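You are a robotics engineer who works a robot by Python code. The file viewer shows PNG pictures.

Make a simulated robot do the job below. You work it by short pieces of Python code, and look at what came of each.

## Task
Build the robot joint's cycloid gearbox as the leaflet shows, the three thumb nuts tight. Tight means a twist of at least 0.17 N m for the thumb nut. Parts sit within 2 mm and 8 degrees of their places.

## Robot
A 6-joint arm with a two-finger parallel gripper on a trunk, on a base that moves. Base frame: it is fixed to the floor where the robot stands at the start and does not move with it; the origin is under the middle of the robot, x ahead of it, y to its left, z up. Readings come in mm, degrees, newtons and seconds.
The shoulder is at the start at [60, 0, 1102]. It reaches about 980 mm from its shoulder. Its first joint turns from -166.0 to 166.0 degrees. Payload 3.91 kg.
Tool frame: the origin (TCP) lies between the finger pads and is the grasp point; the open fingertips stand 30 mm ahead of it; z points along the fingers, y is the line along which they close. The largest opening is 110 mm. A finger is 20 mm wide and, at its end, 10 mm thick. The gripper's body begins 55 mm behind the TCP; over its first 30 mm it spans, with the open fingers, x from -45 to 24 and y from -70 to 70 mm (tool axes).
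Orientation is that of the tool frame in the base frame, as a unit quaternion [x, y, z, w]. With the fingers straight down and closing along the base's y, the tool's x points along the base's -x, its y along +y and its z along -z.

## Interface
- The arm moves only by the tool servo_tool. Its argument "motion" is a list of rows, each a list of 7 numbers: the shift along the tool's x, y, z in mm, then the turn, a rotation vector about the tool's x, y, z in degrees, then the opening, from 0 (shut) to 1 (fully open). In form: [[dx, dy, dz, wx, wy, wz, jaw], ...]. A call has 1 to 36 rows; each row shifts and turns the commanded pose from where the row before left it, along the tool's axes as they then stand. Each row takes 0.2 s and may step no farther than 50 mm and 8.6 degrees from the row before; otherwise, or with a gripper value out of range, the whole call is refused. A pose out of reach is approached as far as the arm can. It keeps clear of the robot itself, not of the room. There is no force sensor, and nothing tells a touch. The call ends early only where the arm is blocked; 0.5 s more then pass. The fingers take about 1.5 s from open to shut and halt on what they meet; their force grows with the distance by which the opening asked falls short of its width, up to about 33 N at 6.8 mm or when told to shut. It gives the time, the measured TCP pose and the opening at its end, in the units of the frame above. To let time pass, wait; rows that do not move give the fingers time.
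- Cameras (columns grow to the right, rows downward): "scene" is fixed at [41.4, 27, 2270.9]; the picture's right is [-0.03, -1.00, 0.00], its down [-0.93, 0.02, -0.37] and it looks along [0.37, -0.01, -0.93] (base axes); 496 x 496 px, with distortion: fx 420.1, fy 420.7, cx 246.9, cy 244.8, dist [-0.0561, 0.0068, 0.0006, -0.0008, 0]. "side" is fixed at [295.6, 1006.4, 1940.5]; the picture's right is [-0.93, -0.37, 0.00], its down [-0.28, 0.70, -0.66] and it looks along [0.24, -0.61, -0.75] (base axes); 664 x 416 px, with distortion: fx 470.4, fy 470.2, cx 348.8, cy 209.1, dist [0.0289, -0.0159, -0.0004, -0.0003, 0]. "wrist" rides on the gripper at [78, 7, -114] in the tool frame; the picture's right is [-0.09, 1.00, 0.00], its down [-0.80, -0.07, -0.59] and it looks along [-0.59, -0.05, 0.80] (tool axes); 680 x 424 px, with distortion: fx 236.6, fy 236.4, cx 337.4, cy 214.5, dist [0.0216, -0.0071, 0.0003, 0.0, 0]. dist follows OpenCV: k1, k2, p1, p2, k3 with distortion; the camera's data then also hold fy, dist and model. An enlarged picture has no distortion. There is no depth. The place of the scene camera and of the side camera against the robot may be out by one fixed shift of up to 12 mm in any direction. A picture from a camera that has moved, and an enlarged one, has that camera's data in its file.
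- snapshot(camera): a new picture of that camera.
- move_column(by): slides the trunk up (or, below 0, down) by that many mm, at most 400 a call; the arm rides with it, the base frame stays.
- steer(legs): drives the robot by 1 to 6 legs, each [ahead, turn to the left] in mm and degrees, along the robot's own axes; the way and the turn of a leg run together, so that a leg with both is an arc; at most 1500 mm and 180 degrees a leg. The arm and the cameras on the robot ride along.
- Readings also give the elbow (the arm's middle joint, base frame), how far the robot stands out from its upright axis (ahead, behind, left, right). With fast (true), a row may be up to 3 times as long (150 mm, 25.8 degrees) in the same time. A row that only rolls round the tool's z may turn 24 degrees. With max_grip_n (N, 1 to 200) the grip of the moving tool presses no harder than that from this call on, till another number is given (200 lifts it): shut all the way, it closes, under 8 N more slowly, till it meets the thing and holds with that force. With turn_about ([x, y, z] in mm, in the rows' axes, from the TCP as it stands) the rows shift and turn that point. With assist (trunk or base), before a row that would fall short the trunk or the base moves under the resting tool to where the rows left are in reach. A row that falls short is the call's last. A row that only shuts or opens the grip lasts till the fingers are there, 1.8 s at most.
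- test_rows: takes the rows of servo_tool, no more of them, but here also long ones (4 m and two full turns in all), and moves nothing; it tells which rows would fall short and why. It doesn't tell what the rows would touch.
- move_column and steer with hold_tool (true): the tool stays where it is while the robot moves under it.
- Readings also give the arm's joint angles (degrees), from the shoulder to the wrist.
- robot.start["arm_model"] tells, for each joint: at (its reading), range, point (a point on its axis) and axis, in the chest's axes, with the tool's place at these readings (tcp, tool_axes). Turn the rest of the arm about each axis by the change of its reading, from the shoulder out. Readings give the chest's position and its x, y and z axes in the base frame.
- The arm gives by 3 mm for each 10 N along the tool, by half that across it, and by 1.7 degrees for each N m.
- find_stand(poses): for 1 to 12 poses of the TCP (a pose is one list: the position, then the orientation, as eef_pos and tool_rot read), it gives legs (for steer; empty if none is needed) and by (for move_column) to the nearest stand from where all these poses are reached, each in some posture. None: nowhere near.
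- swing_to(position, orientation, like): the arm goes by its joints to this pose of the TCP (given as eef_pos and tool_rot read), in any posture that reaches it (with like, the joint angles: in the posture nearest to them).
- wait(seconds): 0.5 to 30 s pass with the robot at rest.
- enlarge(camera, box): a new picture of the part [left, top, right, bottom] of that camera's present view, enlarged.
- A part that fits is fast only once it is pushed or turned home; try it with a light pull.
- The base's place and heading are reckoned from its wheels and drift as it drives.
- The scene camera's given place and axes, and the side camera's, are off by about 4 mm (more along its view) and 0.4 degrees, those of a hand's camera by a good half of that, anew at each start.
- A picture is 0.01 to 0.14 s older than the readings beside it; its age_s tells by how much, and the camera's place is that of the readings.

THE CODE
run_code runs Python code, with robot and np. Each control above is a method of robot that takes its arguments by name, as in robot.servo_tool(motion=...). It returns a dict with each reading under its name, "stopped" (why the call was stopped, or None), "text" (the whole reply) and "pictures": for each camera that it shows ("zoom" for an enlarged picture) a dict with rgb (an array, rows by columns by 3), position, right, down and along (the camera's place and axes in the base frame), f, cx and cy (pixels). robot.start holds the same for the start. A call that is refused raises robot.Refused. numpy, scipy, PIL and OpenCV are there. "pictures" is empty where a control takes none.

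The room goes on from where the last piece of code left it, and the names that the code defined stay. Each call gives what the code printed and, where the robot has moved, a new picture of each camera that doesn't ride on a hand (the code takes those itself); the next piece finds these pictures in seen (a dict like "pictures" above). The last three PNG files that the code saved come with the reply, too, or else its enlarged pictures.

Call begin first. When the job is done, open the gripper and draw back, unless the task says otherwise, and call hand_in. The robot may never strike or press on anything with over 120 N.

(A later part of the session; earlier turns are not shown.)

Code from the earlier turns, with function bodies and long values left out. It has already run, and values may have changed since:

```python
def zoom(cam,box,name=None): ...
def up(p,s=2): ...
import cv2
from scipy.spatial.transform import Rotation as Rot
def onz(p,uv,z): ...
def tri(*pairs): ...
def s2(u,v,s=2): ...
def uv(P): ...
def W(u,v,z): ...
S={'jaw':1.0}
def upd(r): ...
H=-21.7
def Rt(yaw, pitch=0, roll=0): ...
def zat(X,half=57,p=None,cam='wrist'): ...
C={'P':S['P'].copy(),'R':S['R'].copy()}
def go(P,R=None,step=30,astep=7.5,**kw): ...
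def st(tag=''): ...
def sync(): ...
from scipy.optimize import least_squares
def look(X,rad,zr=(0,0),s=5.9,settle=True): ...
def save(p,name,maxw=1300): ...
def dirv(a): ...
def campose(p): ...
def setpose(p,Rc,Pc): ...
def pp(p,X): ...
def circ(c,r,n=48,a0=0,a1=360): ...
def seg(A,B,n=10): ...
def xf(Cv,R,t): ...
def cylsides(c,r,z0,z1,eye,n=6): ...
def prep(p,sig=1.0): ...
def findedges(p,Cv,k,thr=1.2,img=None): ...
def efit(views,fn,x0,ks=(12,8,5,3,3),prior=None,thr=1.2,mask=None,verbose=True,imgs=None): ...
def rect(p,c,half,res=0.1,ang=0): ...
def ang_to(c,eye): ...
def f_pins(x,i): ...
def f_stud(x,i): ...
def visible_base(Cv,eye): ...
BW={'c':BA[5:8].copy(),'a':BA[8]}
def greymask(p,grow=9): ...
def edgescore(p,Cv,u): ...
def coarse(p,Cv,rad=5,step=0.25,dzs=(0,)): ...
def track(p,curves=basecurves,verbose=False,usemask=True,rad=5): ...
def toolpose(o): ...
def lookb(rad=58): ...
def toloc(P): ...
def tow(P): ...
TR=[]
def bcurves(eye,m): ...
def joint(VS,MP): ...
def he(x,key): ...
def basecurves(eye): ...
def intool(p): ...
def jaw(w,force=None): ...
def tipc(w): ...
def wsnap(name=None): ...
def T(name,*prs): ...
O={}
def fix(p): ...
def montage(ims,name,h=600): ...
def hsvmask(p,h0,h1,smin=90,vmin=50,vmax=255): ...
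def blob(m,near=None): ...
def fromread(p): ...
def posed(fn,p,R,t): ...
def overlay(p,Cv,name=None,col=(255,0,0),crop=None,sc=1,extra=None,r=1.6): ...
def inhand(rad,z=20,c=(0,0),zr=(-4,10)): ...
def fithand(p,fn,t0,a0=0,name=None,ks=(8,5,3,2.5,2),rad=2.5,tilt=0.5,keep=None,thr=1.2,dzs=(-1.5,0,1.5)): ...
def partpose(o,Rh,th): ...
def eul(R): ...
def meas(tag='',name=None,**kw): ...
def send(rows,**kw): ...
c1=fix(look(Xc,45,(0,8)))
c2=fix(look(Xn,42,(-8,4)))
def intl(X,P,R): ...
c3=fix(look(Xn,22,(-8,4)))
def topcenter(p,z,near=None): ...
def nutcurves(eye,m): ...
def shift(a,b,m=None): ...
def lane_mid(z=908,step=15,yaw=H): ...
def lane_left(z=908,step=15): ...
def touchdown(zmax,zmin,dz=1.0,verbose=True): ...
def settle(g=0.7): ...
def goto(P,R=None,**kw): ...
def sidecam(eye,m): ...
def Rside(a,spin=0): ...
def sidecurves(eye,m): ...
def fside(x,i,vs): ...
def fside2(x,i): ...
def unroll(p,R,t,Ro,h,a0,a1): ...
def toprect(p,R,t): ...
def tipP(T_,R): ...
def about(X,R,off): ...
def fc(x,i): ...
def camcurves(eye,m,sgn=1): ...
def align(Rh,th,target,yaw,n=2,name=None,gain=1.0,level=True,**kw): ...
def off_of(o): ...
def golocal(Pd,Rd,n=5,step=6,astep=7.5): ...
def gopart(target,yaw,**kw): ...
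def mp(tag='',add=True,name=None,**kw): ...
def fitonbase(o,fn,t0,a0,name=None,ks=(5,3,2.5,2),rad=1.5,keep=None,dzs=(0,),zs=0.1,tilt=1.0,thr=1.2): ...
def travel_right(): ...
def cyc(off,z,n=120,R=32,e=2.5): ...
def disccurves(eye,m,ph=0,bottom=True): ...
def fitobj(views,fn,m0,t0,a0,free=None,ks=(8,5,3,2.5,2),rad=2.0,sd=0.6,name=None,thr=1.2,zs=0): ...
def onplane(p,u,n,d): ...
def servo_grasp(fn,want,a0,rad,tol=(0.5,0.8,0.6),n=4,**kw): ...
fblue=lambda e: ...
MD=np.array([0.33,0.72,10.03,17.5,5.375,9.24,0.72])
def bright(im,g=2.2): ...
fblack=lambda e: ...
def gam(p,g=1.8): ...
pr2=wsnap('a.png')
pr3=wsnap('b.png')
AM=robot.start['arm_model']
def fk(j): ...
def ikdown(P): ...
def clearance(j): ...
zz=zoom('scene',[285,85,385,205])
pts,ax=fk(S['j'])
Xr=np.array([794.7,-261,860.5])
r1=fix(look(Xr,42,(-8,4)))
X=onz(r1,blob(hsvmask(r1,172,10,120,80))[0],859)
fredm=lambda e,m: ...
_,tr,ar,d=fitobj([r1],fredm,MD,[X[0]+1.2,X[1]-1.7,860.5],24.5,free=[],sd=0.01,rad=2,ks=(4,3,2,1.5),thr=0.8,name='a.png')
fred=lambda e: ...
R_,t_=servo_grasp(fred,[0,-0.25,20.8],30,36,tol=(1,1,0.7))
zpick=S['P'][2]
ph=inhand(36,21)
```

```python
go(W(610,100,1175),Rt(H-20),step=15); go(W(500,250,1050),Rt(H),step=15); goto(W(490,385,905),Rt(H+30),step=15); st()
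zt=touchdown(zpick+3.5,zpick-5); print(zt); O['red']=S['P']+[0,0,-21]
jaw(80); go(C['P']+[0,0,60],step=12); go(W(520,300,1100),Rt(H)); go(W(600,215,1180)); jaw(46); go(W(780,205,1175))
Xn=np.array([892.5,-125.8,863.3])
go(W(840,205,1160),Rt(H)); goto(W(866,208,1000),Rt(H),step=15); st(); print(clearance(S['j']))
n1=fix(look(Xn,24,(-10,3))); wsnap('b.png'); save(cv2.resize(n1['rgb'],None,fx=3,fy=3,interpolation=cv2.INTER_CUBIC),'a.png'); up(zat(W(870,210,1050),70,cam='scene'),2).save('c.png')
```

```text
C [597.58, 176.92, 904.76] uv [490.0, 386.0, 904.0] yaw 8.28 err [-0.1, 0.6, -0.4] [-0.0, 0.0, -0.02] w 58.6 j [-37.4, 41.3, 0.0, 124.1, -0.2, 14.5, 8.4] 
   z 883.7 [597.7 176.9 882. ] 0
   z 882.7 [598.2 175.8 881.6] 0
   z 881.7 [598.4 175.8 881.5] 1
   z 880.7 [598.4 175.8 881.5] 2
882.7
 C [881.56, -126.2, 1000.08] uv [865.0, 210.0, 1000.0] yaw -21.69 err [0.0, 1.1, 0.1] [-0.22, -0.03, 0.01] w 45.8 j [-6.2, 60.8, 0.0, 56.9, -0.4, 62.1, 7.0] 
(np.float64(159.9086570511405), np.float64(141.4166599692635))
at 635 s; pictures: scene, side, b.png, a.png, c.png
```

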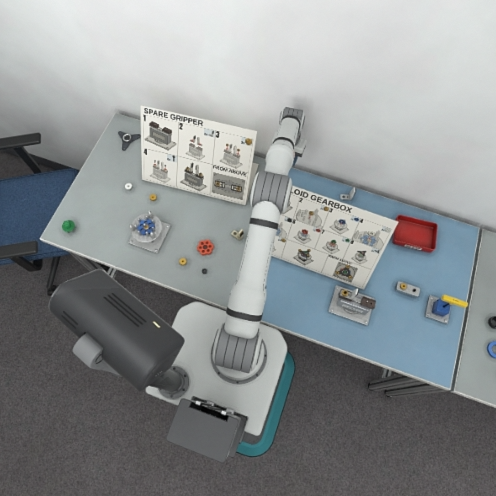

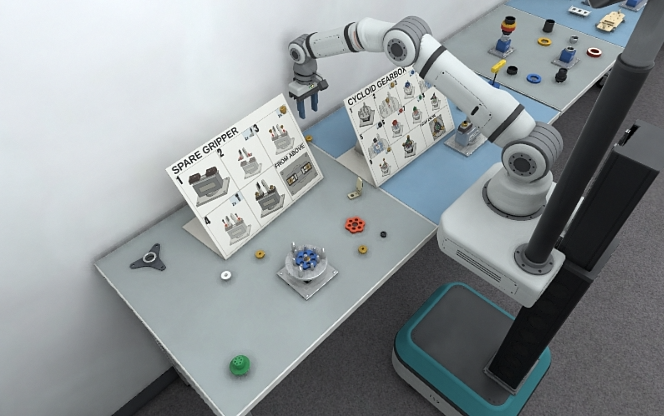

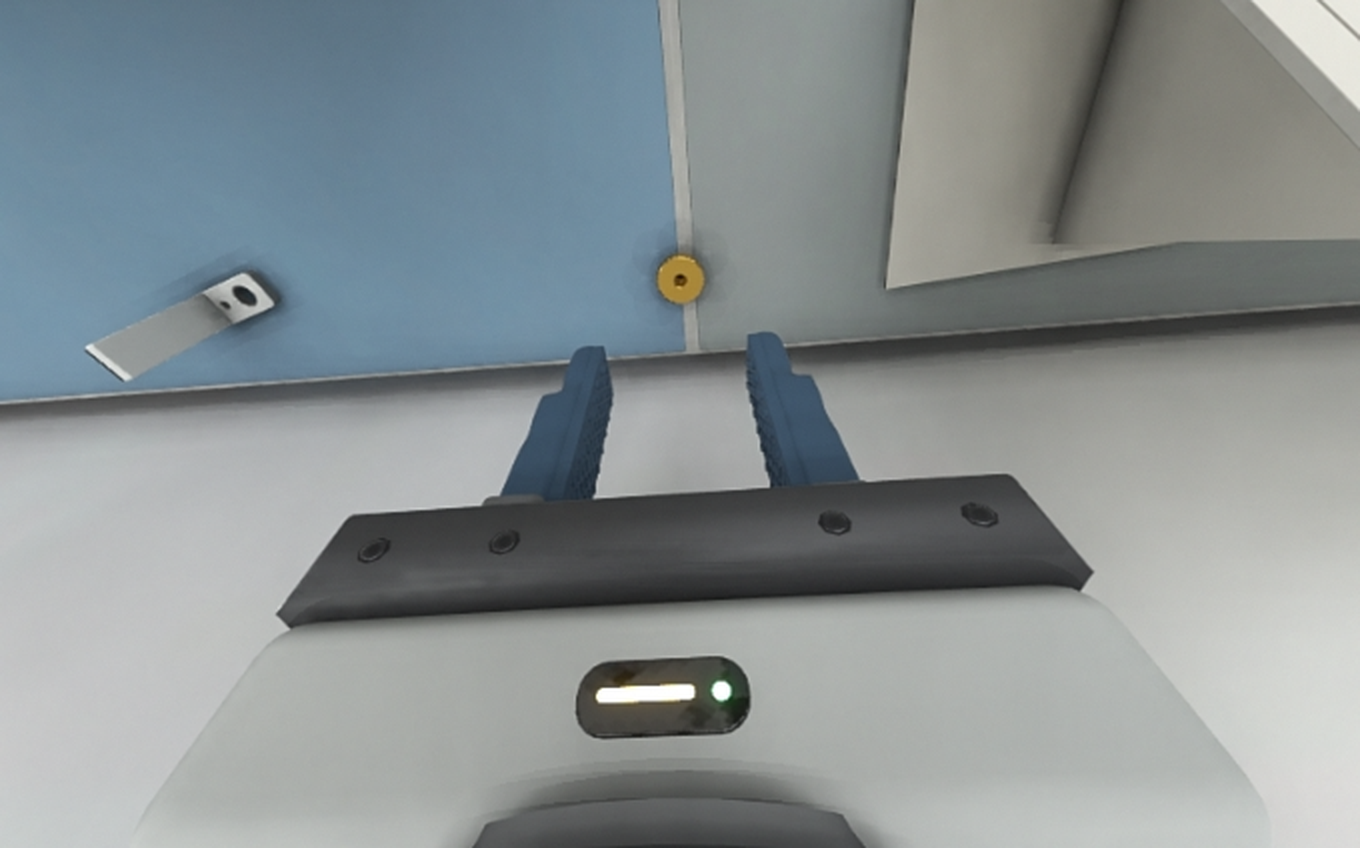

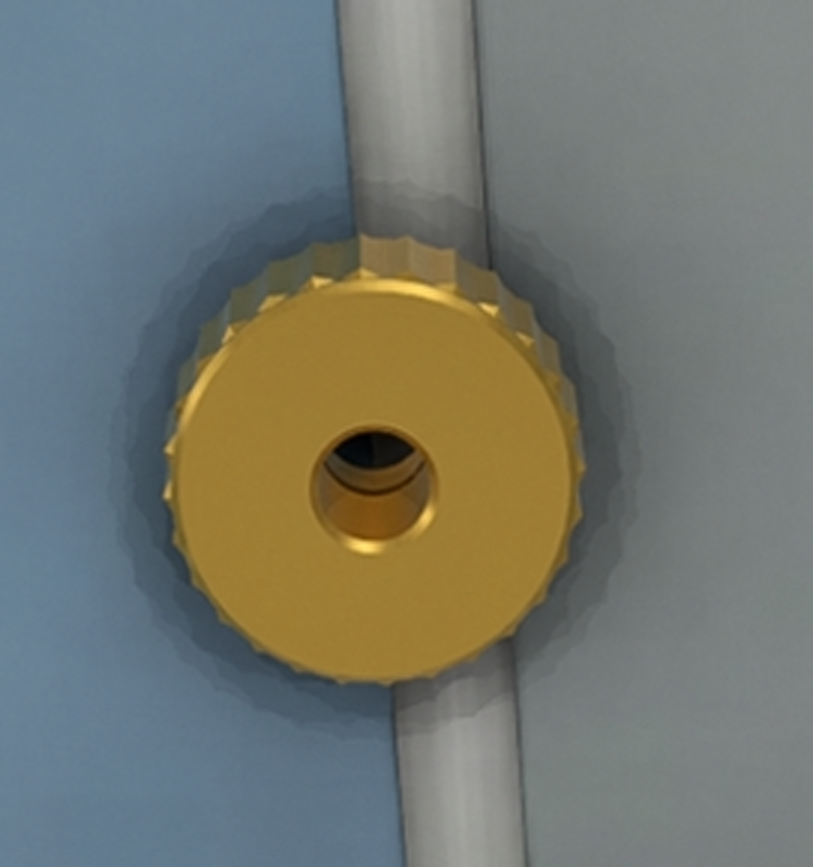

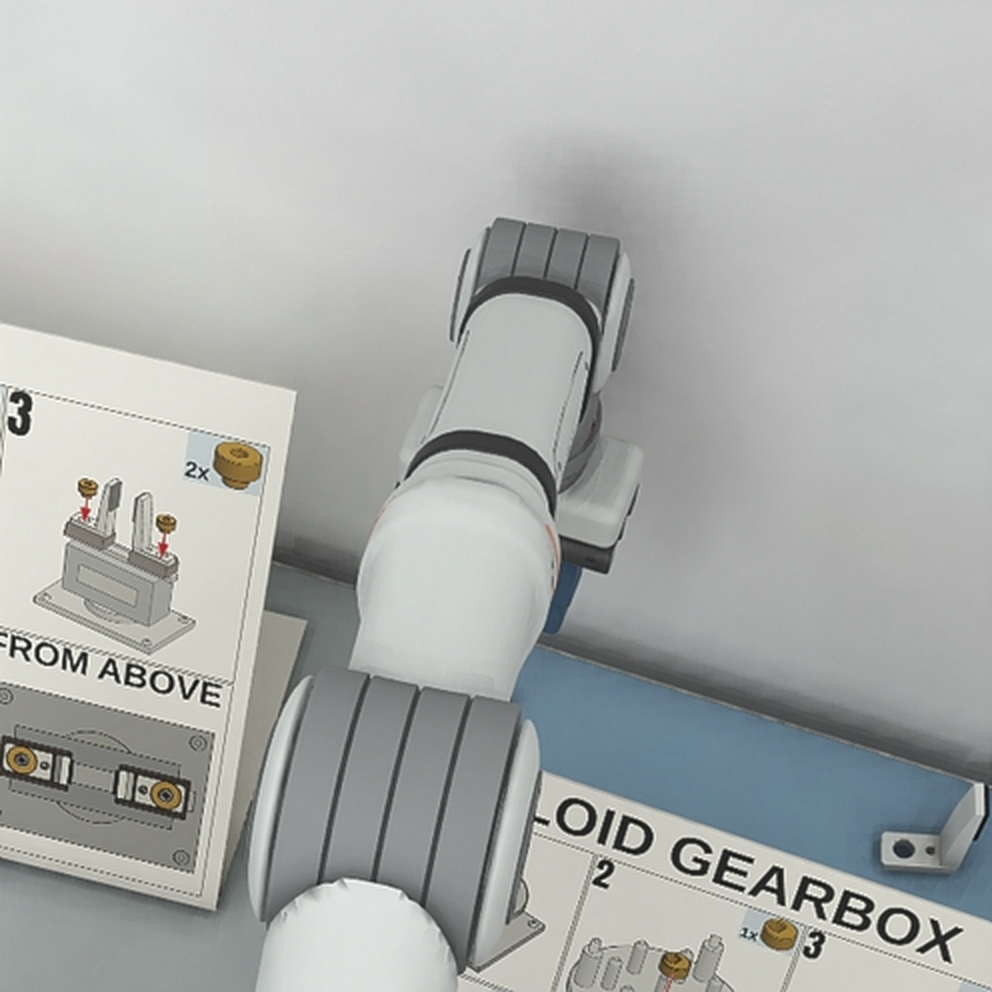

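```python
def nutcurves(eye,m):
    Rt_,cw,ch,rb,cb,cbz=m; a=ang_to([0,0],eye)
    return np.vstack([circ([0,0,0],Rt_,40,a+100,a+260),circ([0,0,0],Rt_,30,a-60,a+60),circ([0,0,0],rb+cb,30),circ([0,0,-cbz],rb,14,a+110,a+250)])
mN=[11.9,0.6,0.6,3.3,0.6,0.6]
MNUT,tn,_,d=fitobj([c1,c2,c3],nutcurves,mN,[366.1,-485.4,863.3],0,free=[0,3,4,5],ks=(3,2.5,2,1.5),name='a.png',zs=0.2); print(MNUT,tn,d)
X=onz(n1,topcenter(n1,0),863); _,tn,_,d=fitobj([n1],nutcurves,MNUT,X,0,free=[],sd=0.01,ks=(3,2.5,2,1.5),zs=0.5); print(tn,uv(tn))
Rn=Rt(H,3); go(about(tn+[0,0,25],Rn,[0,0,18]),Rn,step=10); st(); print(clearance(S['j']))
n2=fix(look(tn,20,(-10,3))); _,tn,_,d=fitobj([n2],nutcurves,MNUT,tn,0,free=[],sd=0.01,ks=(3,2.5,2,1.5),zs=0.1,name='b.png'); print(tn,uv(tn),n2['Rt'].T@(tn-n2['Pt']))
```

```text
efit n 332 of 342 med|r| 0.08 inl(<1px) 0.98
[11.96  0.6   0.6   3.43  0.48  0.62] [ 366.58 -485.38  864.16] [[ 0.35  0.09  0.15]
 [-0.09 -0.55 -0.33]
 [-0.25  0.41  0.27]]
  efit n 109 of 114 med|r| 0.33 inl(<1px) 0.92
[ 891.32 -129.1   863.06] [875.89 209.61 863.06]
 C [890.44, -128.75, 906.04] uv [876.0, 210.0, 905.0] yaw -21.70 err [1.4, -0.1, -0.9] [-0.19, 0.24, -0.1] w 45.8 j [-6.3, 69.1, 0.0, 55.3, -0.8, 52.8, 7.4] 
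(np.float64(94.61874587070044), np.float64(107.6920116723278))
  efit n 93 of 114 med|r| 0.59 inl(<1px) 0.76
[ 889.   -128.08  866.53] [873.36 209.71 866.53] [ 5.1  -0.91 39.52]
at 638 s; pictures: scene, side, a.png, b.png
```

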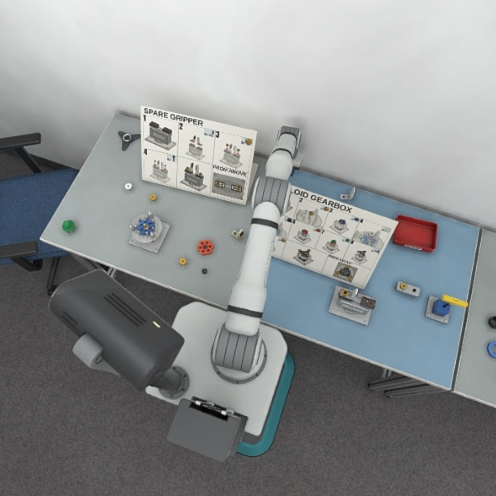

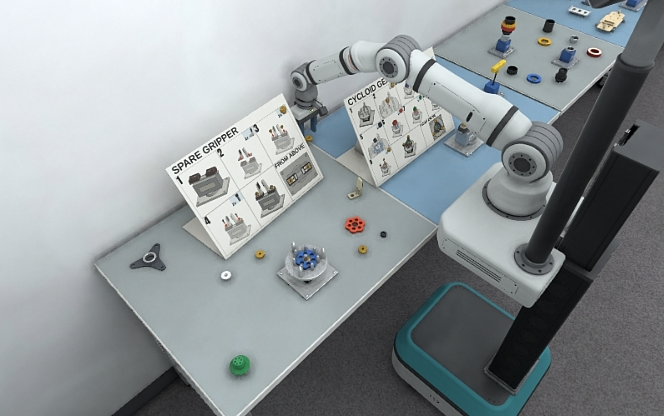

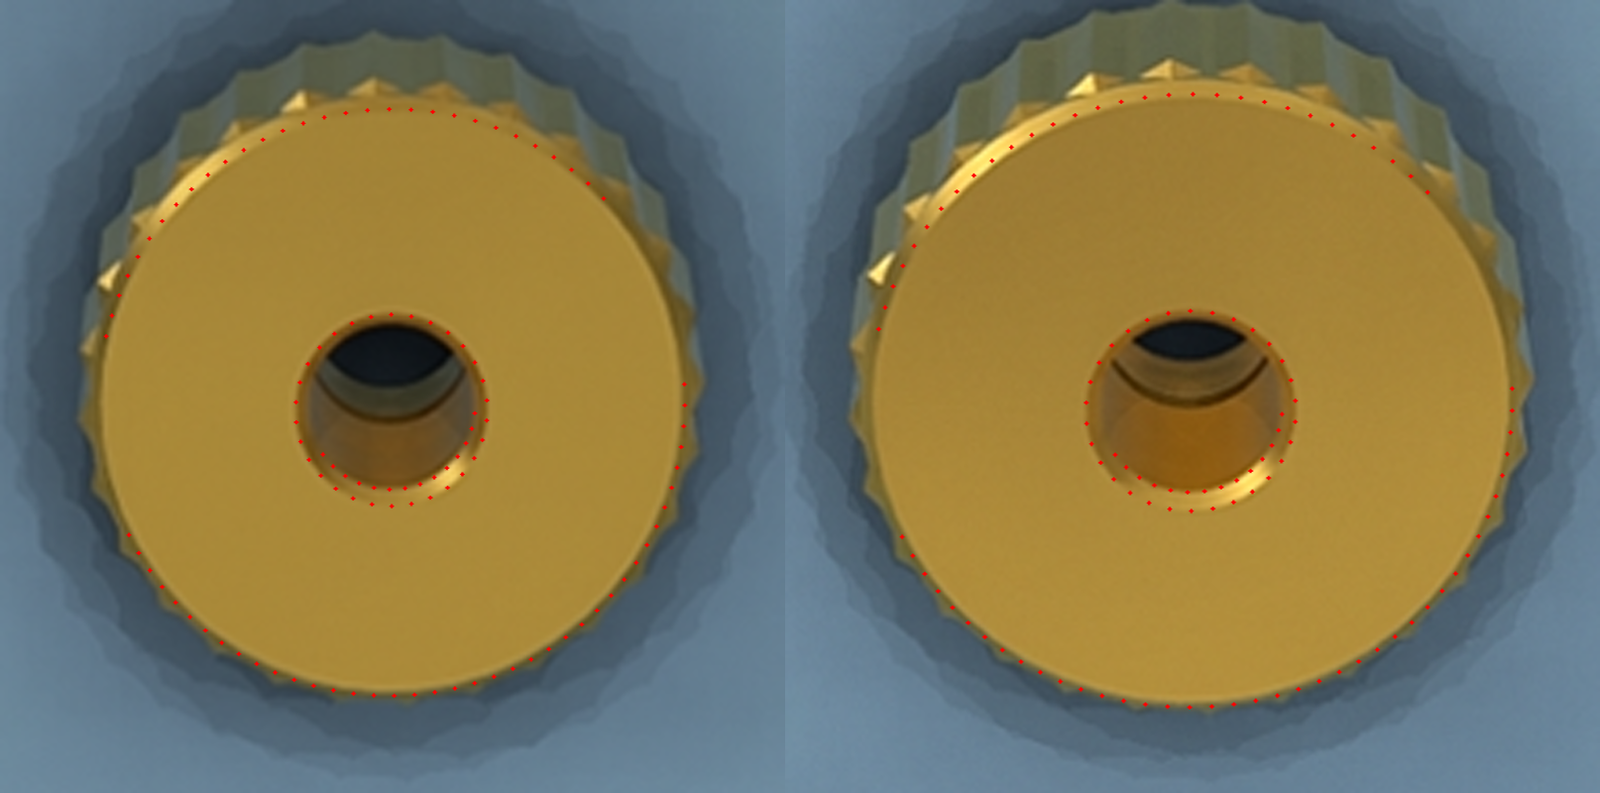

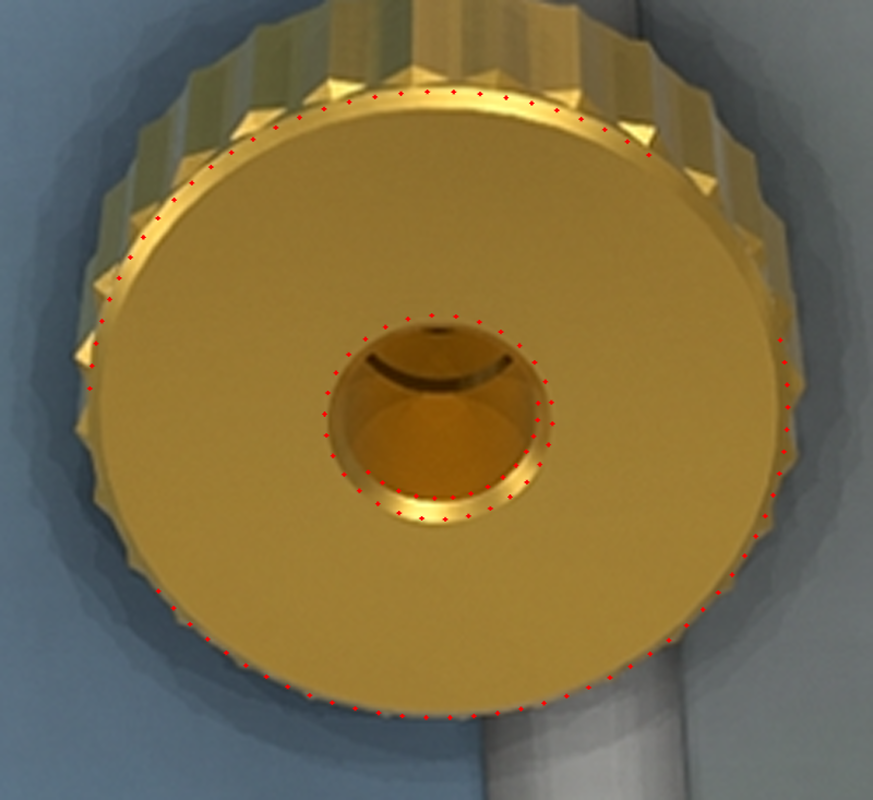

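```python
def nutcurves(eye,m):
    Rt_,cw,ch,rb,cb,cbz=m; a=ang_to([0,0],eye)
    return np.vstack([circ([0,0,0],Rt_,40,a+100,a+260),circ([0,0,0],Rt_,30,a-70,a+70),circ([0,0,-ch],Rt_+cw,20,a-45,a+45),circ([0,0,0],rb+cb,30),circ([0,0,-cbz],rb,14,a+110,a+250)])
MNUT,tn_,_,d=fitobj([c1,c2,c3],nutcurves,[11.95,0.55,0.55,3.43,0.48,0.6],[366.5,-485.4,864],0,free=[0,1,2,3,4,5],ks=(2.5,2,1.5),zs=0.3); print(MNUT,tn_,d)
_,tn,_,d=fitobj([n2],nutcurves,MNUT,[891.3,-129,863],0,free=[],sd=0.01,ks=(2.5,2,1.5),zs=0.05,name='b.png',rad=3); print(tn,uv(tn),n2['Rt'].T@(tn-n2['Pt']))
fnut=lambda e:nutcurves(e,MNUT)
d=n2['Rt'].T@(tn-n2['Pt'])-np.array([0.5,-0.25,19.0]); print(d)
if abs(d[2]-24)<3.5:
    go(C['P']+C['R']@d,step=6); st(); print(clearance(S['j'])); print(jaw(0,force=200)); zpick=S['P'][2]
    go(C['P']+[0,0,4],step=2); a=inhand(18,17); upd(robot.wait(seconds=2)); b=inhand(18,17); print(S['w'],shift(a,b)); montage([a,b],'a.png')
```

```text
efit n 277 of 402 med|r| 0.20 inl(<1px) 0.92
[12.47  0.23  1.    3.37  0.51  0.51] [ 366.62 -485.33  864.  ] [[ 0.11  0.13  0.67]
 [-0.   -0.58 -0.59]
 [-0.11  0.38 -0.03]]
  efit n 104 of 134 med|r| 0.21 inl(<1px) 0.91
[ 890.59 -128.85  863.65] [875.12 209.57 863.65] [ 3.49 -1.04 42.48]
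[ 2.99 -0.79 23.48]
 C [888.52, -128.84, 882.43] uv [875.0, 208.0, 883.0] yaw -21.70 err [1.2, -1.3, 1.0] [-0.2, 0.24, 0.02] w 45.8 j [-6.1, 71.2, 0.0, 54.9, -0.8, 51.1, 7.3] 
(np.float64(78.70354646157445), np.float64(112.28402316086576))
23.0
23.0 [0.05 0.18]
at 644 s; pictures: scene, side, b.png, a.png
```

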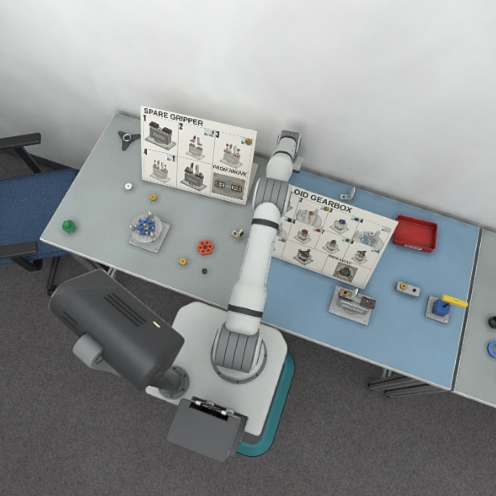

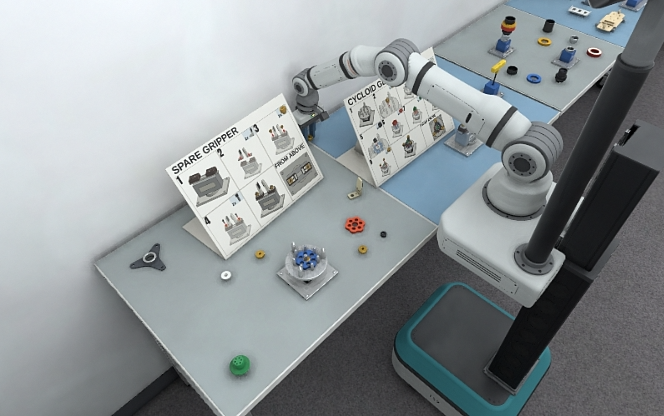

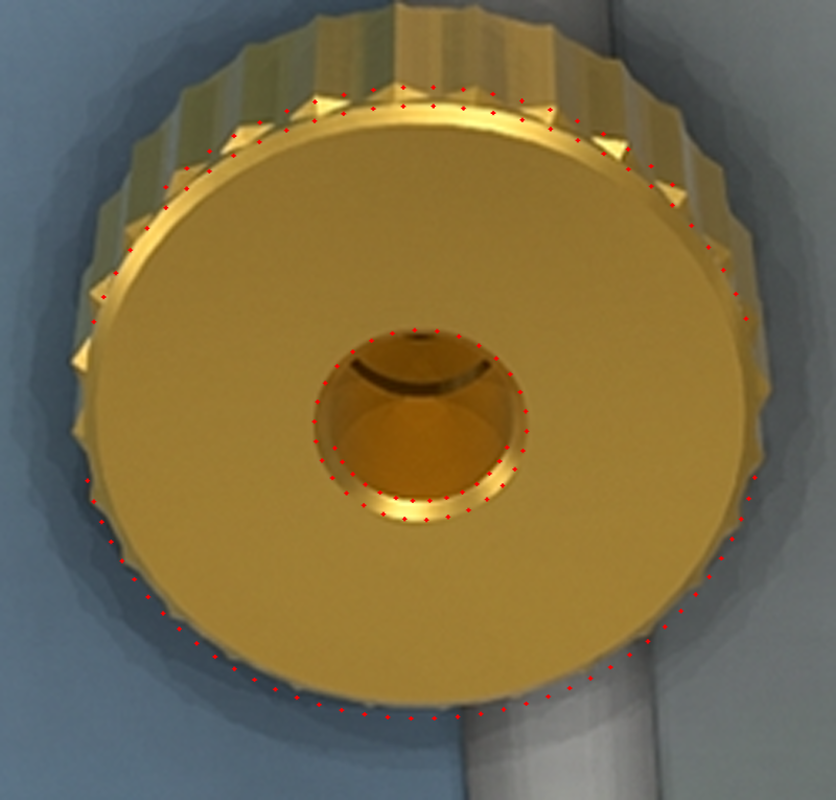

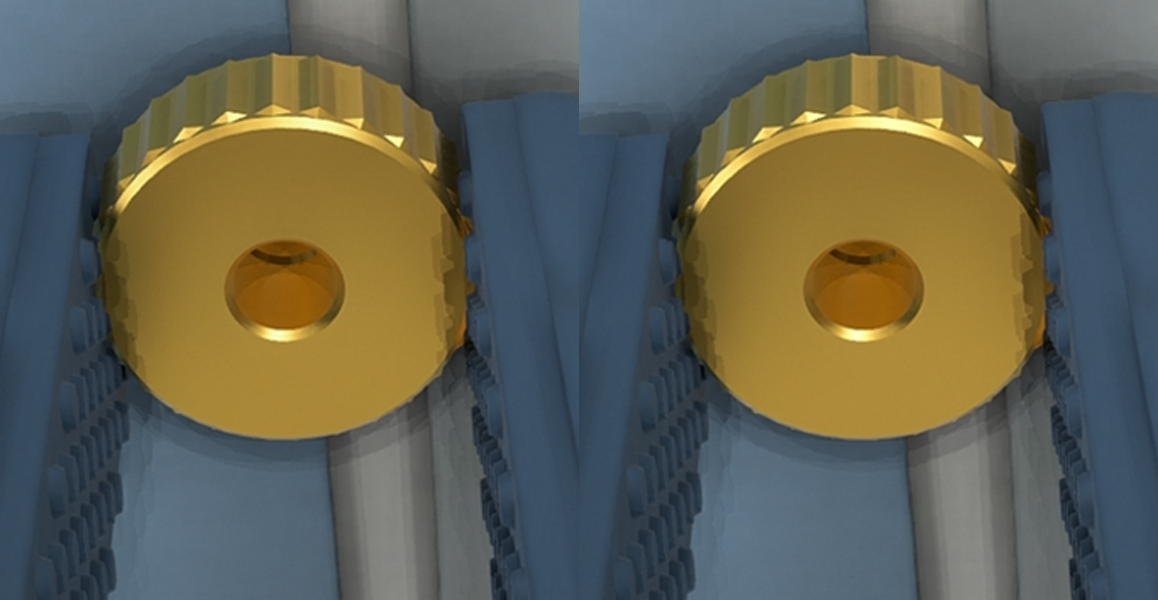

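```python
go(W(865,205,920),step=8); go(W(835,195,990),step=10); go(W(830,195,1175),step=12); print(S['w'])
go(W(610,230,1175),step=15); go(W(540,380,1050),Rt(H+20,3),step=15); goto(W(560,468,905),Rt(H+30,3),step=15); st()
zt=touchdown(zpick+3.5,zpick-5); print(zt); O['nutB']=S['P']+S['R']@np.array([0,0,19.])
jaw(46); go(C['P']+[0,0,60],step=12); go(W(480,400,1130),Rt(H+30)); st()
wsnap('a.png')
```

```text
22.8
 C [693.49, 227.71, 904.44] uv [560.0, 468.0, 904.0] yaw 8.28 err [0.2, -0.1, -0.8] [0.09, -0.19, -0.02] w 22.8 j [-39.9, 47.7, 0.0, 106.2, -1.3, 22.9, 11.8] 
   z 886.3 [695.1 227.7 886.9] 0
   z 885.3 [692.4 226.7 884.9] 0
   z 884.3 [693.2 227.8 883.8] 0
   z 883.3 [693.2 227.8 883.8] 1
   z 882.3 [693.2 227.8 883.7] 2
884.3
 C [593.88, 194.17, 1130.0] uv [478.0, 398.0, 1129.0] yaw 8.30 err [-2.6, -1.2, -0.9] [-0.11, -0.01, -0.15] w 46.0 j [-39.8, 13.2, 0.0, 120.6, -0.2, 46.1, 10.7]
at 672 s; pictures: scene, side, a.png
```

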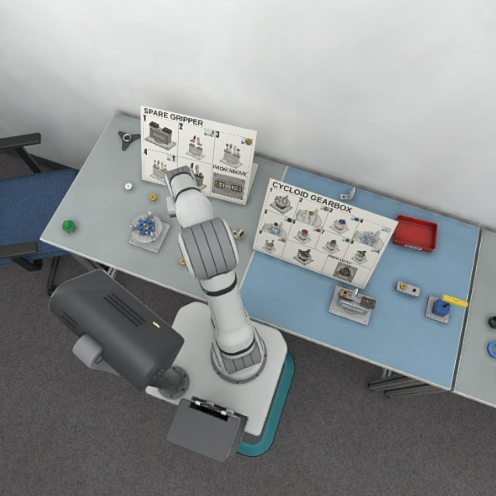

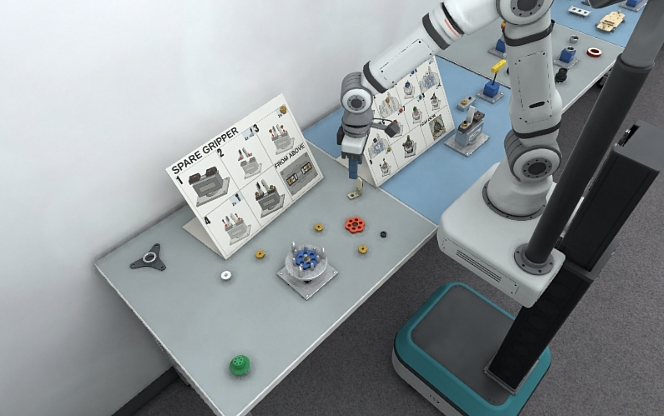

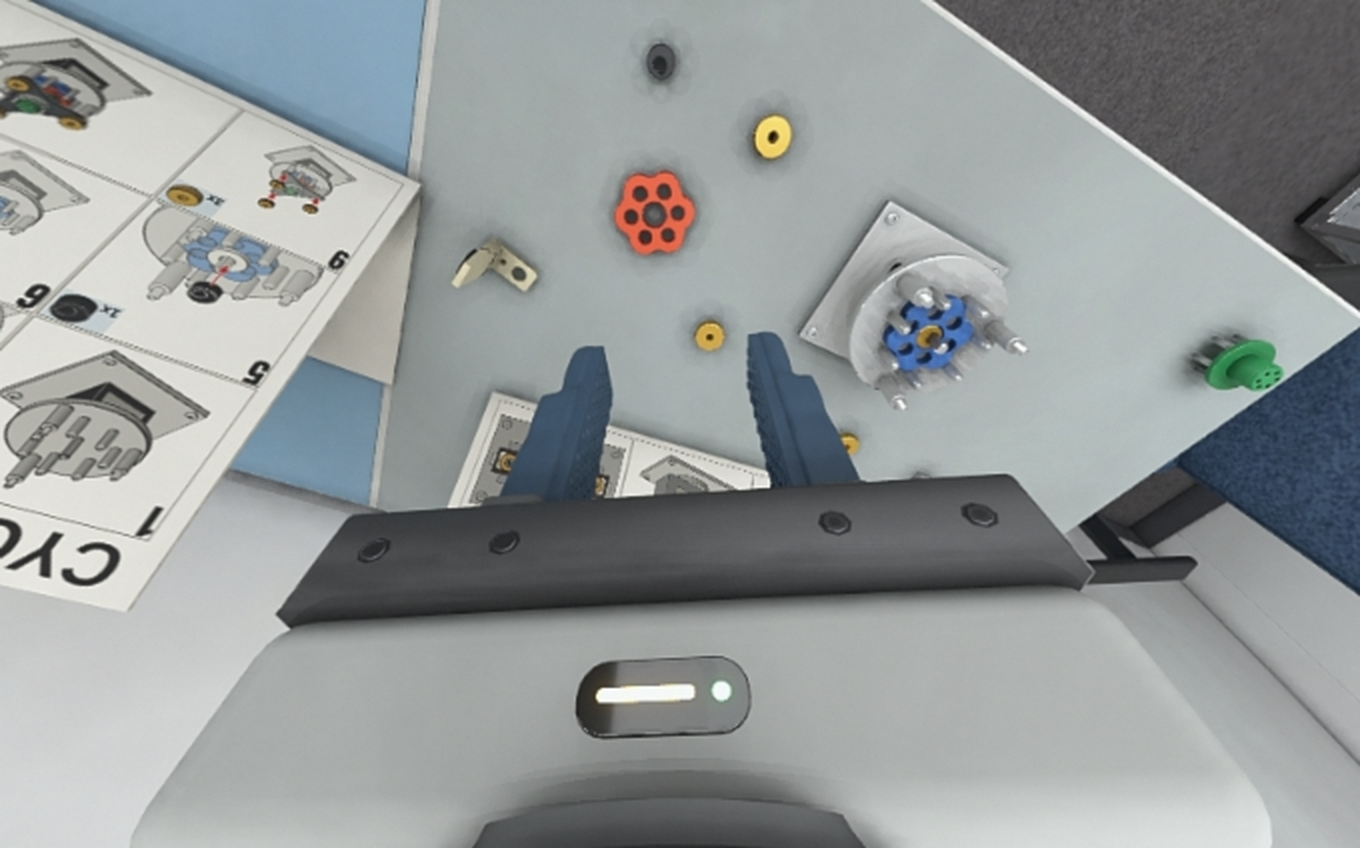

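```python
go(W(480,200,1180),Rt(H))
r=upd(robot.steer(legs=[[-65,0],[0,90],[572,0],[0,-90]])); print(r['text'])
print(uv(np.r_[S['r']['robot x, y, heading'][:2],0]),uv(S['r']['chest position']))
r=upd(robot.move_column(by=-80)); sync(); settle(); st()
```

```text
time: 686.8
eef_pos: [635.0, 624.4, 1179.6]
tool_rot: [0.157, 0.988, 0.0, -0.001]
width: 46.0
joint angles: [-12.5, -2.8, 0.0, 131.1, 0.1, 51.8, 13.3]
elbow: [325.3, 649.4, 1581.7]
trunk travel left (down, up): [-607.0, 3.0]
robot x, y, heading: [246.5, 670.5, -17.3]
stands out: [437.0, 260.0, 263.0, 263.0]
chest position: [247.0, 667.9, 1181.6]
chest axes: [[0.9551, -0.2964, -0.0003], [0.2964, 0.9551, -0.0001], [0.0003, 0.0, 1.0]]
[-18.88 714.13   0.  ] [ -17.46  711.9  1181.6 ]
 C [635.03, 623.0, 1099.52] uv [360.0, 814.0, 1099.0] yaw -18.06 err [-0.0, 0.0, -0.1] [0.01, 0.03, 0.0] w 46.0 j [-12.5, -2.8, 0.0, 131.1, 0.1, 51.7, 13.3]
at 689 s; pictures: scene, side
```

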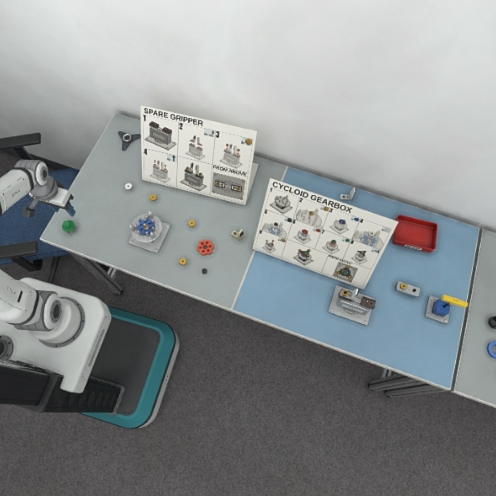

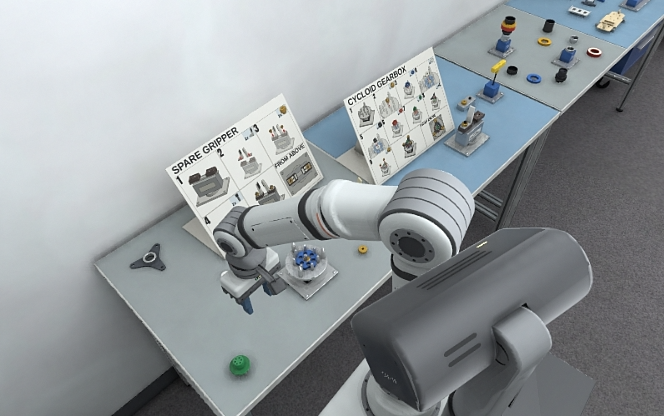

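```python
r=upd(robot.steer(legs=[[55,-4]])); sync(); print(uv(S['r']['chest position']),S['r']['robot x, y, heading']); S['jaw']=1
goto(W(468,610,1090),Rt(H-10)); st(); pw=wsnap('a.png')
```

```text
[  33.65  714.91 1102.9 ] [298.1, 653.1, -21.2]
 C [660.31, 394.12, 1090.16] uv [467.0, 611.0, 1090.0] yaw -31.74 err [-0.1, 0.6, 0.2] [-0.05, 0.08, -0.06] w 109.7 j [16.3, 5.5, 0.0, 123.4, -0.1, 51.2, -5.6]
at 694 s; pictures: scene, side, a.png
```

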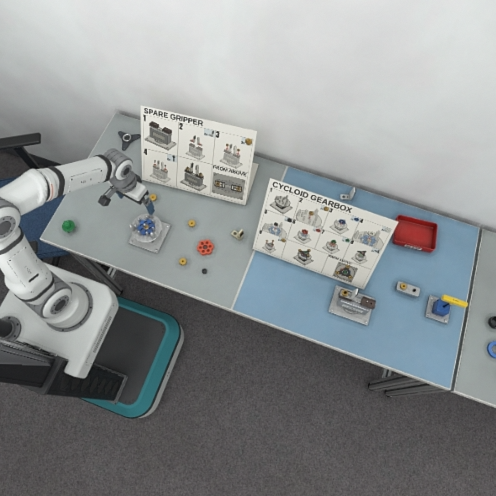

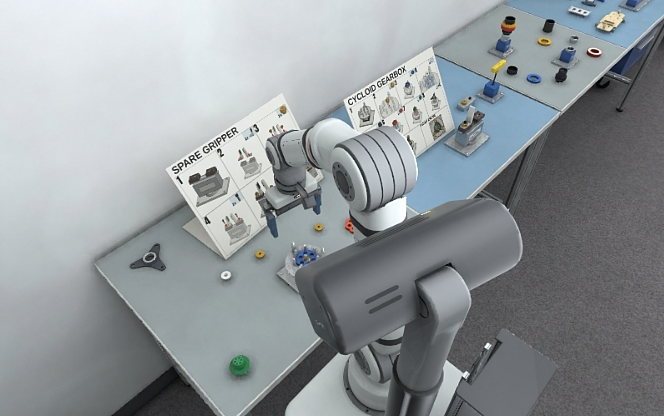

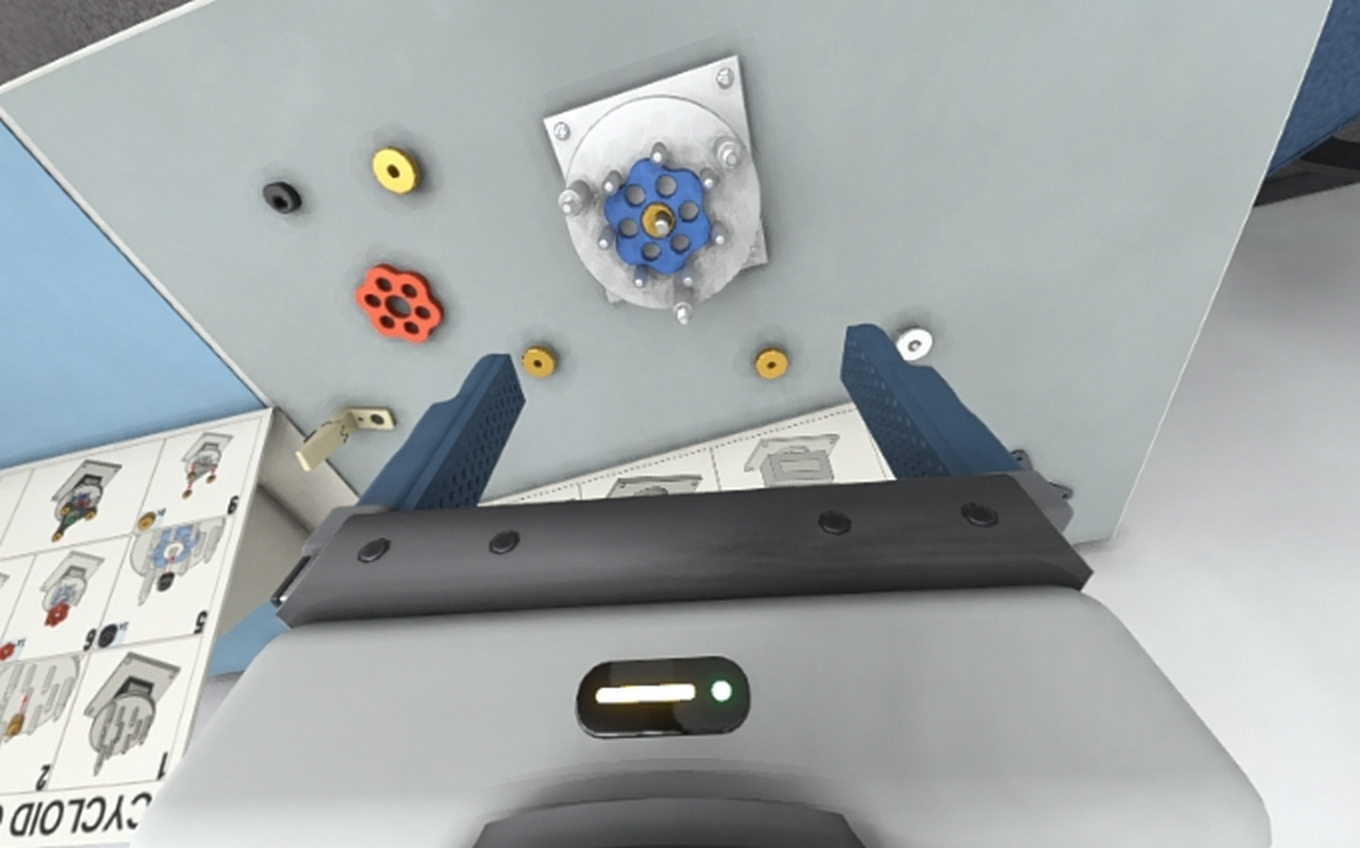

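```python
sA_,sB_,sC_=[onz(pw,s2(*u),954.3) for u in [(684,316),(730,157),(568,204)]]
cen=(sA_+sB_+sC_)/3; print(cen,BW, np.degrees(np.arctan2(*(sA_-cen)[1::-1]))-90)
BW['c']=np.r_[cen[:2],BW['c'][2]]; BW['a']=np.degrees(np.arctan2(*(sA_-cen)[1::-1]))-90
def register(yaws,z=75):
    L=[]
    for y in yaws:
        goto(tow([0,0,z]),Rt(y)); o=track(lookb(),rad=7); TR.append(o); P,R=toolpose(o)
        Rb=o['Rm']@R.T; L.append((o['Pm']-Rb@P,eul(Rb))); print(L[-1],o['q'])
        BW['c']=np.mean([l[0] for l in L],axis=0); BW['a']=np.mean([l[1][2] for l in L])
    return o
o=register([-30,40,-100]); print(BW,uv(BW['c']))
fitonbase(o,fblue if False else (lambda e:disccurves(e,MD)),[2.5,0,-17],0,thr=0.8)
for n,u,z in [('washer',(914,344),866),('nutA',(771,365),864),('nutB',(538,363),864),('nutC',(393,171),864),('black',(281,198),860),('red',(399,305),861)]:
    O[n]=onz(pw,s2(*u),z); print(n,O[n],uv(O[n]))
print('G BL',uv(onz(pw,s2(855,403),853)))
Xw=O['washer']; go(W(560,720,1030),Rt(H))
goto(Xw+[0,0,110]-20*dirv(H),Rt(H)); w1=fix(look(Xw,24,(-15,3)))
goto(Xw+[0,0,110]-10*dirv(H-80),Rt(H-80)); w2=fix(look(Xw,24,(-15,3)))
montage([w1,w2],'a.png',800); up(zat(Xw+[8,-10,-10],25,cam='side'),1.5).save('b.png')
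```

```text
[642.82 399.19 954.3 ] {'c': array([657.37, 385.19, 939.7 ]), 'a': np.float64(-111.75659896559232)} -111.52897660671726
(array([642.38, 397.41, 938.07]), array([  -0.48,    0.15, -111.97])) (256, 0.58)
(array([643.78, 395.91, 939.12]), array([  -0.13,   -0.28, -111.97])) (265, 0.51)
(array([641.94, 396.77, 940.37]), array([  -0.37,    0.67, -111.92])) (254, 0.51)
{'c': array([642.7 , 396.7 , 939.19]), 'a': np.float64(-111.9499438484193)} [450.47 606.22 939.19]
  efit n 323 of 331 med|r| 0.15 inl(<1px) 0.95
  on base t [  2.21  -0.19 -16.92] eul [ 0.32 -0.78 -0.08]
washer [841.8  490.31 866.  ] [600.86 766.82 866.  ]
nutA [792.66 392.39 864.  ] [591.4  657.67 864.  ]
nutB [679.04 243.31 864.  ] [540.95 477.14 864.  ]
nutC [530.27 270.75 864.  ] [392.58 447.63 864.  ]
black [495.38 196.29 860.  ] [387.7  365.54 860.  ]
red [584.14 194.61 861.  ] [470.79 396.8  861.  ]
G BL [654.62 724.08 853.  ]
at 718 s; pictures: scene, side, a.png, b.png
```

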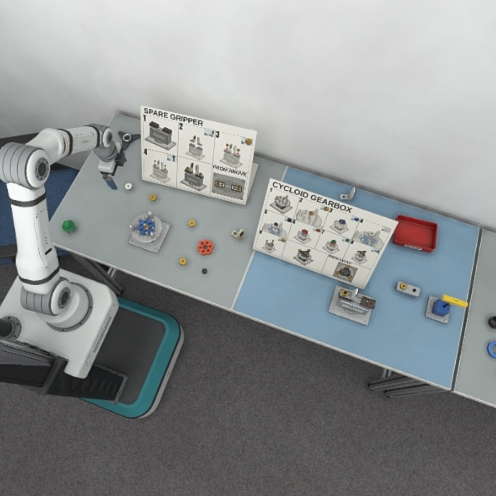

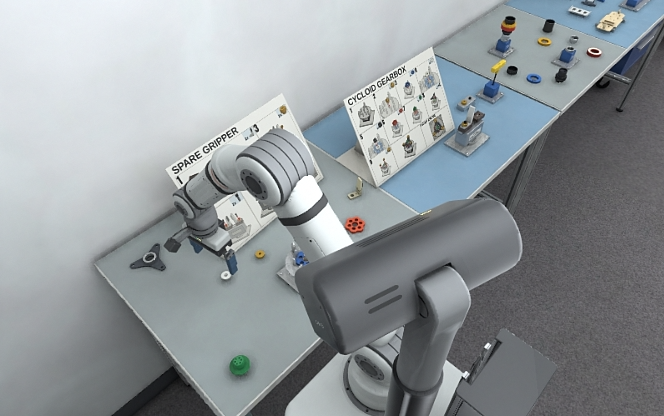

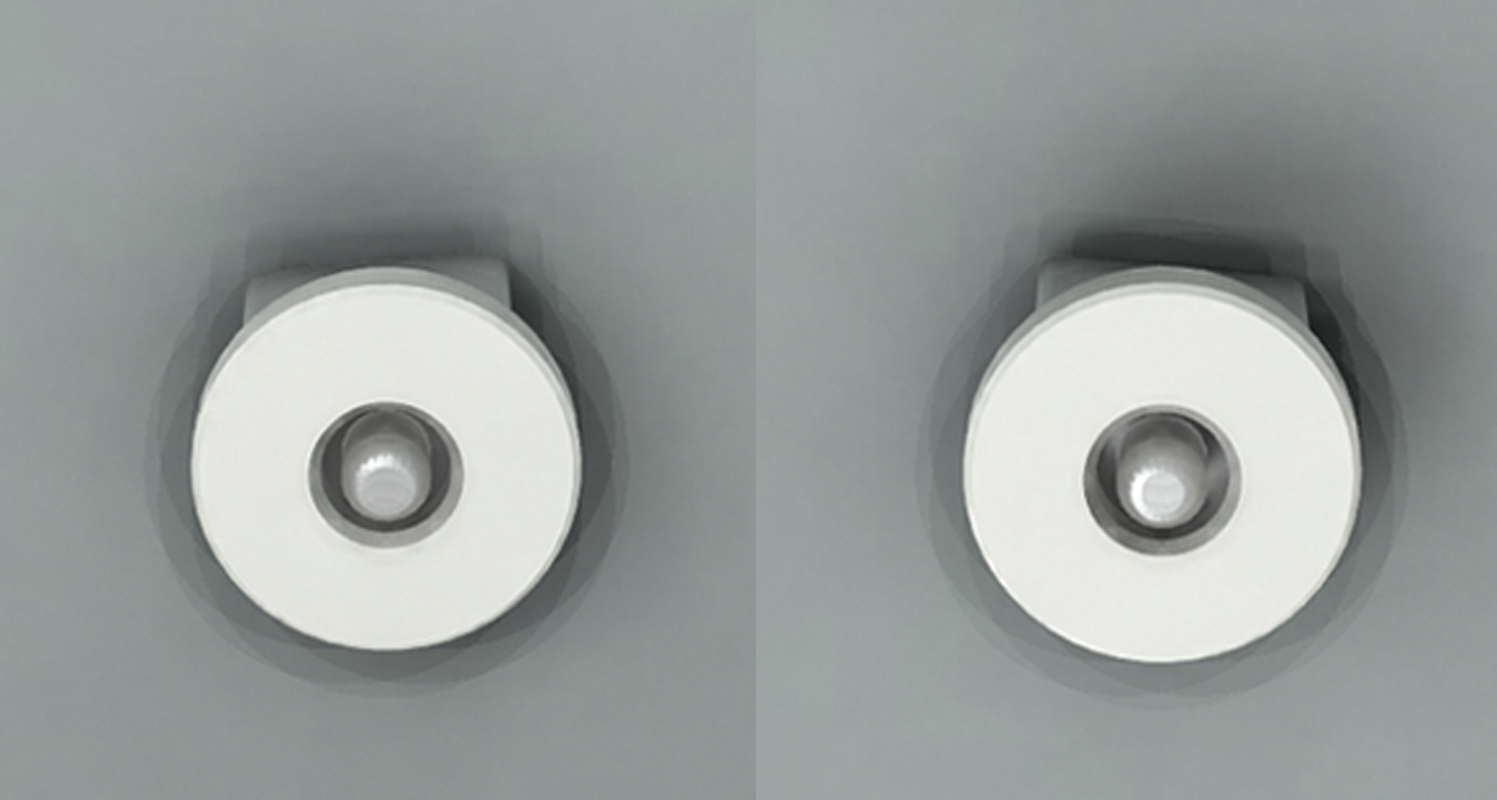

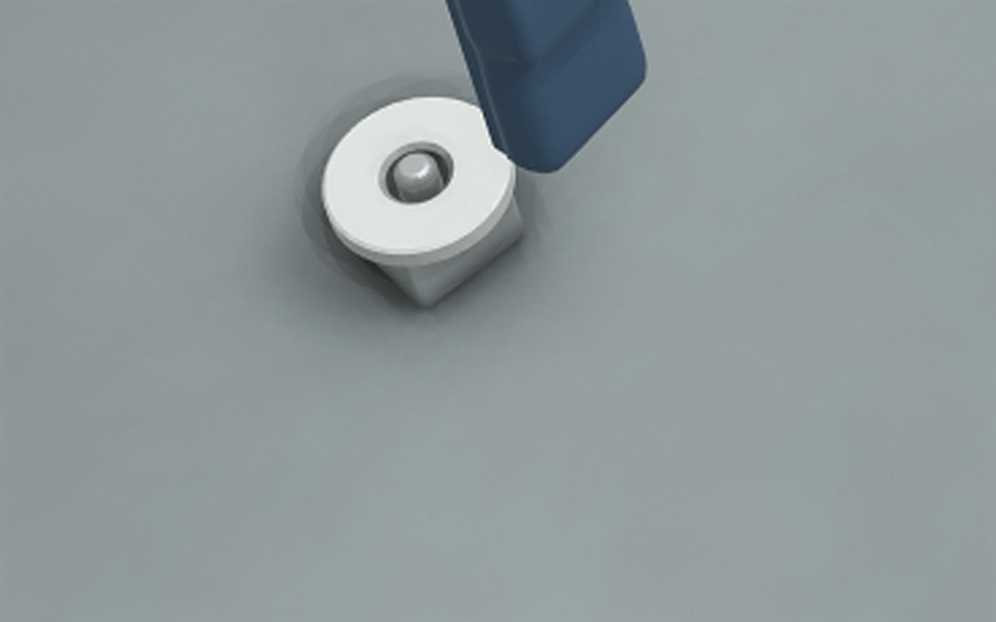

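```python
def washcurves(eye,m):
    Ro,cw,h,rb,cb=m; a=ang_to([0,0],eye)
    return np.vstack([circ([0,0,0],Ro-cw,30,a+110,a+250),circ([0,0,0],Ro-cw,20,a-60,a+60),circ([0,0,-cw],Ro,20,a-60,a+60),circ([0,0,-h+cw],Ro,14,a-50,a+50),circ([0,0,0],rb+cb,30)])
def whitec(p): 
    g=cv2.GaussianBlur(p['rgb'],(0,0),1).min(2); return blob(g>0.5*(g.max()+np.median(g))+10)[0]
X,e=tri((w1,whitec(w1)),(w2,whitec(w2))); print(X,e)
print([np.sqrt(blob(p['rgb'].min(2)>205)[1].sum()/np.pi)*((X-p['position'])@p['along'])/p['f'] for p in (w1,w2)])
MW,tw,_,d=fitobj([w1,w2],washcurves,[12,0.4,3,4.2,0.6],X,0,free=[0,1,2,3],ks=(3,2,1.5,1.5),name='a.png'); print(MW,tw,d)
overlay(o,o['Cv'],'b.png')
```

```text
[841.53 488.32 865.56] [0.26, 0.26]
[np.float64(12.368332299112279), np.float64(12.457622979449201)]
  efit n 166 of 228 med|r| 0.30 inl(<1px) 0.92
[12.51 -0.01  2.83  3.88  0.6 ] [840.85 487.8  861.62] [[-0.28  0.97  7.19]
 [ 0.28 -0.97 -0.2 ]]
at 718 s; pictures: a.png, b.png
```

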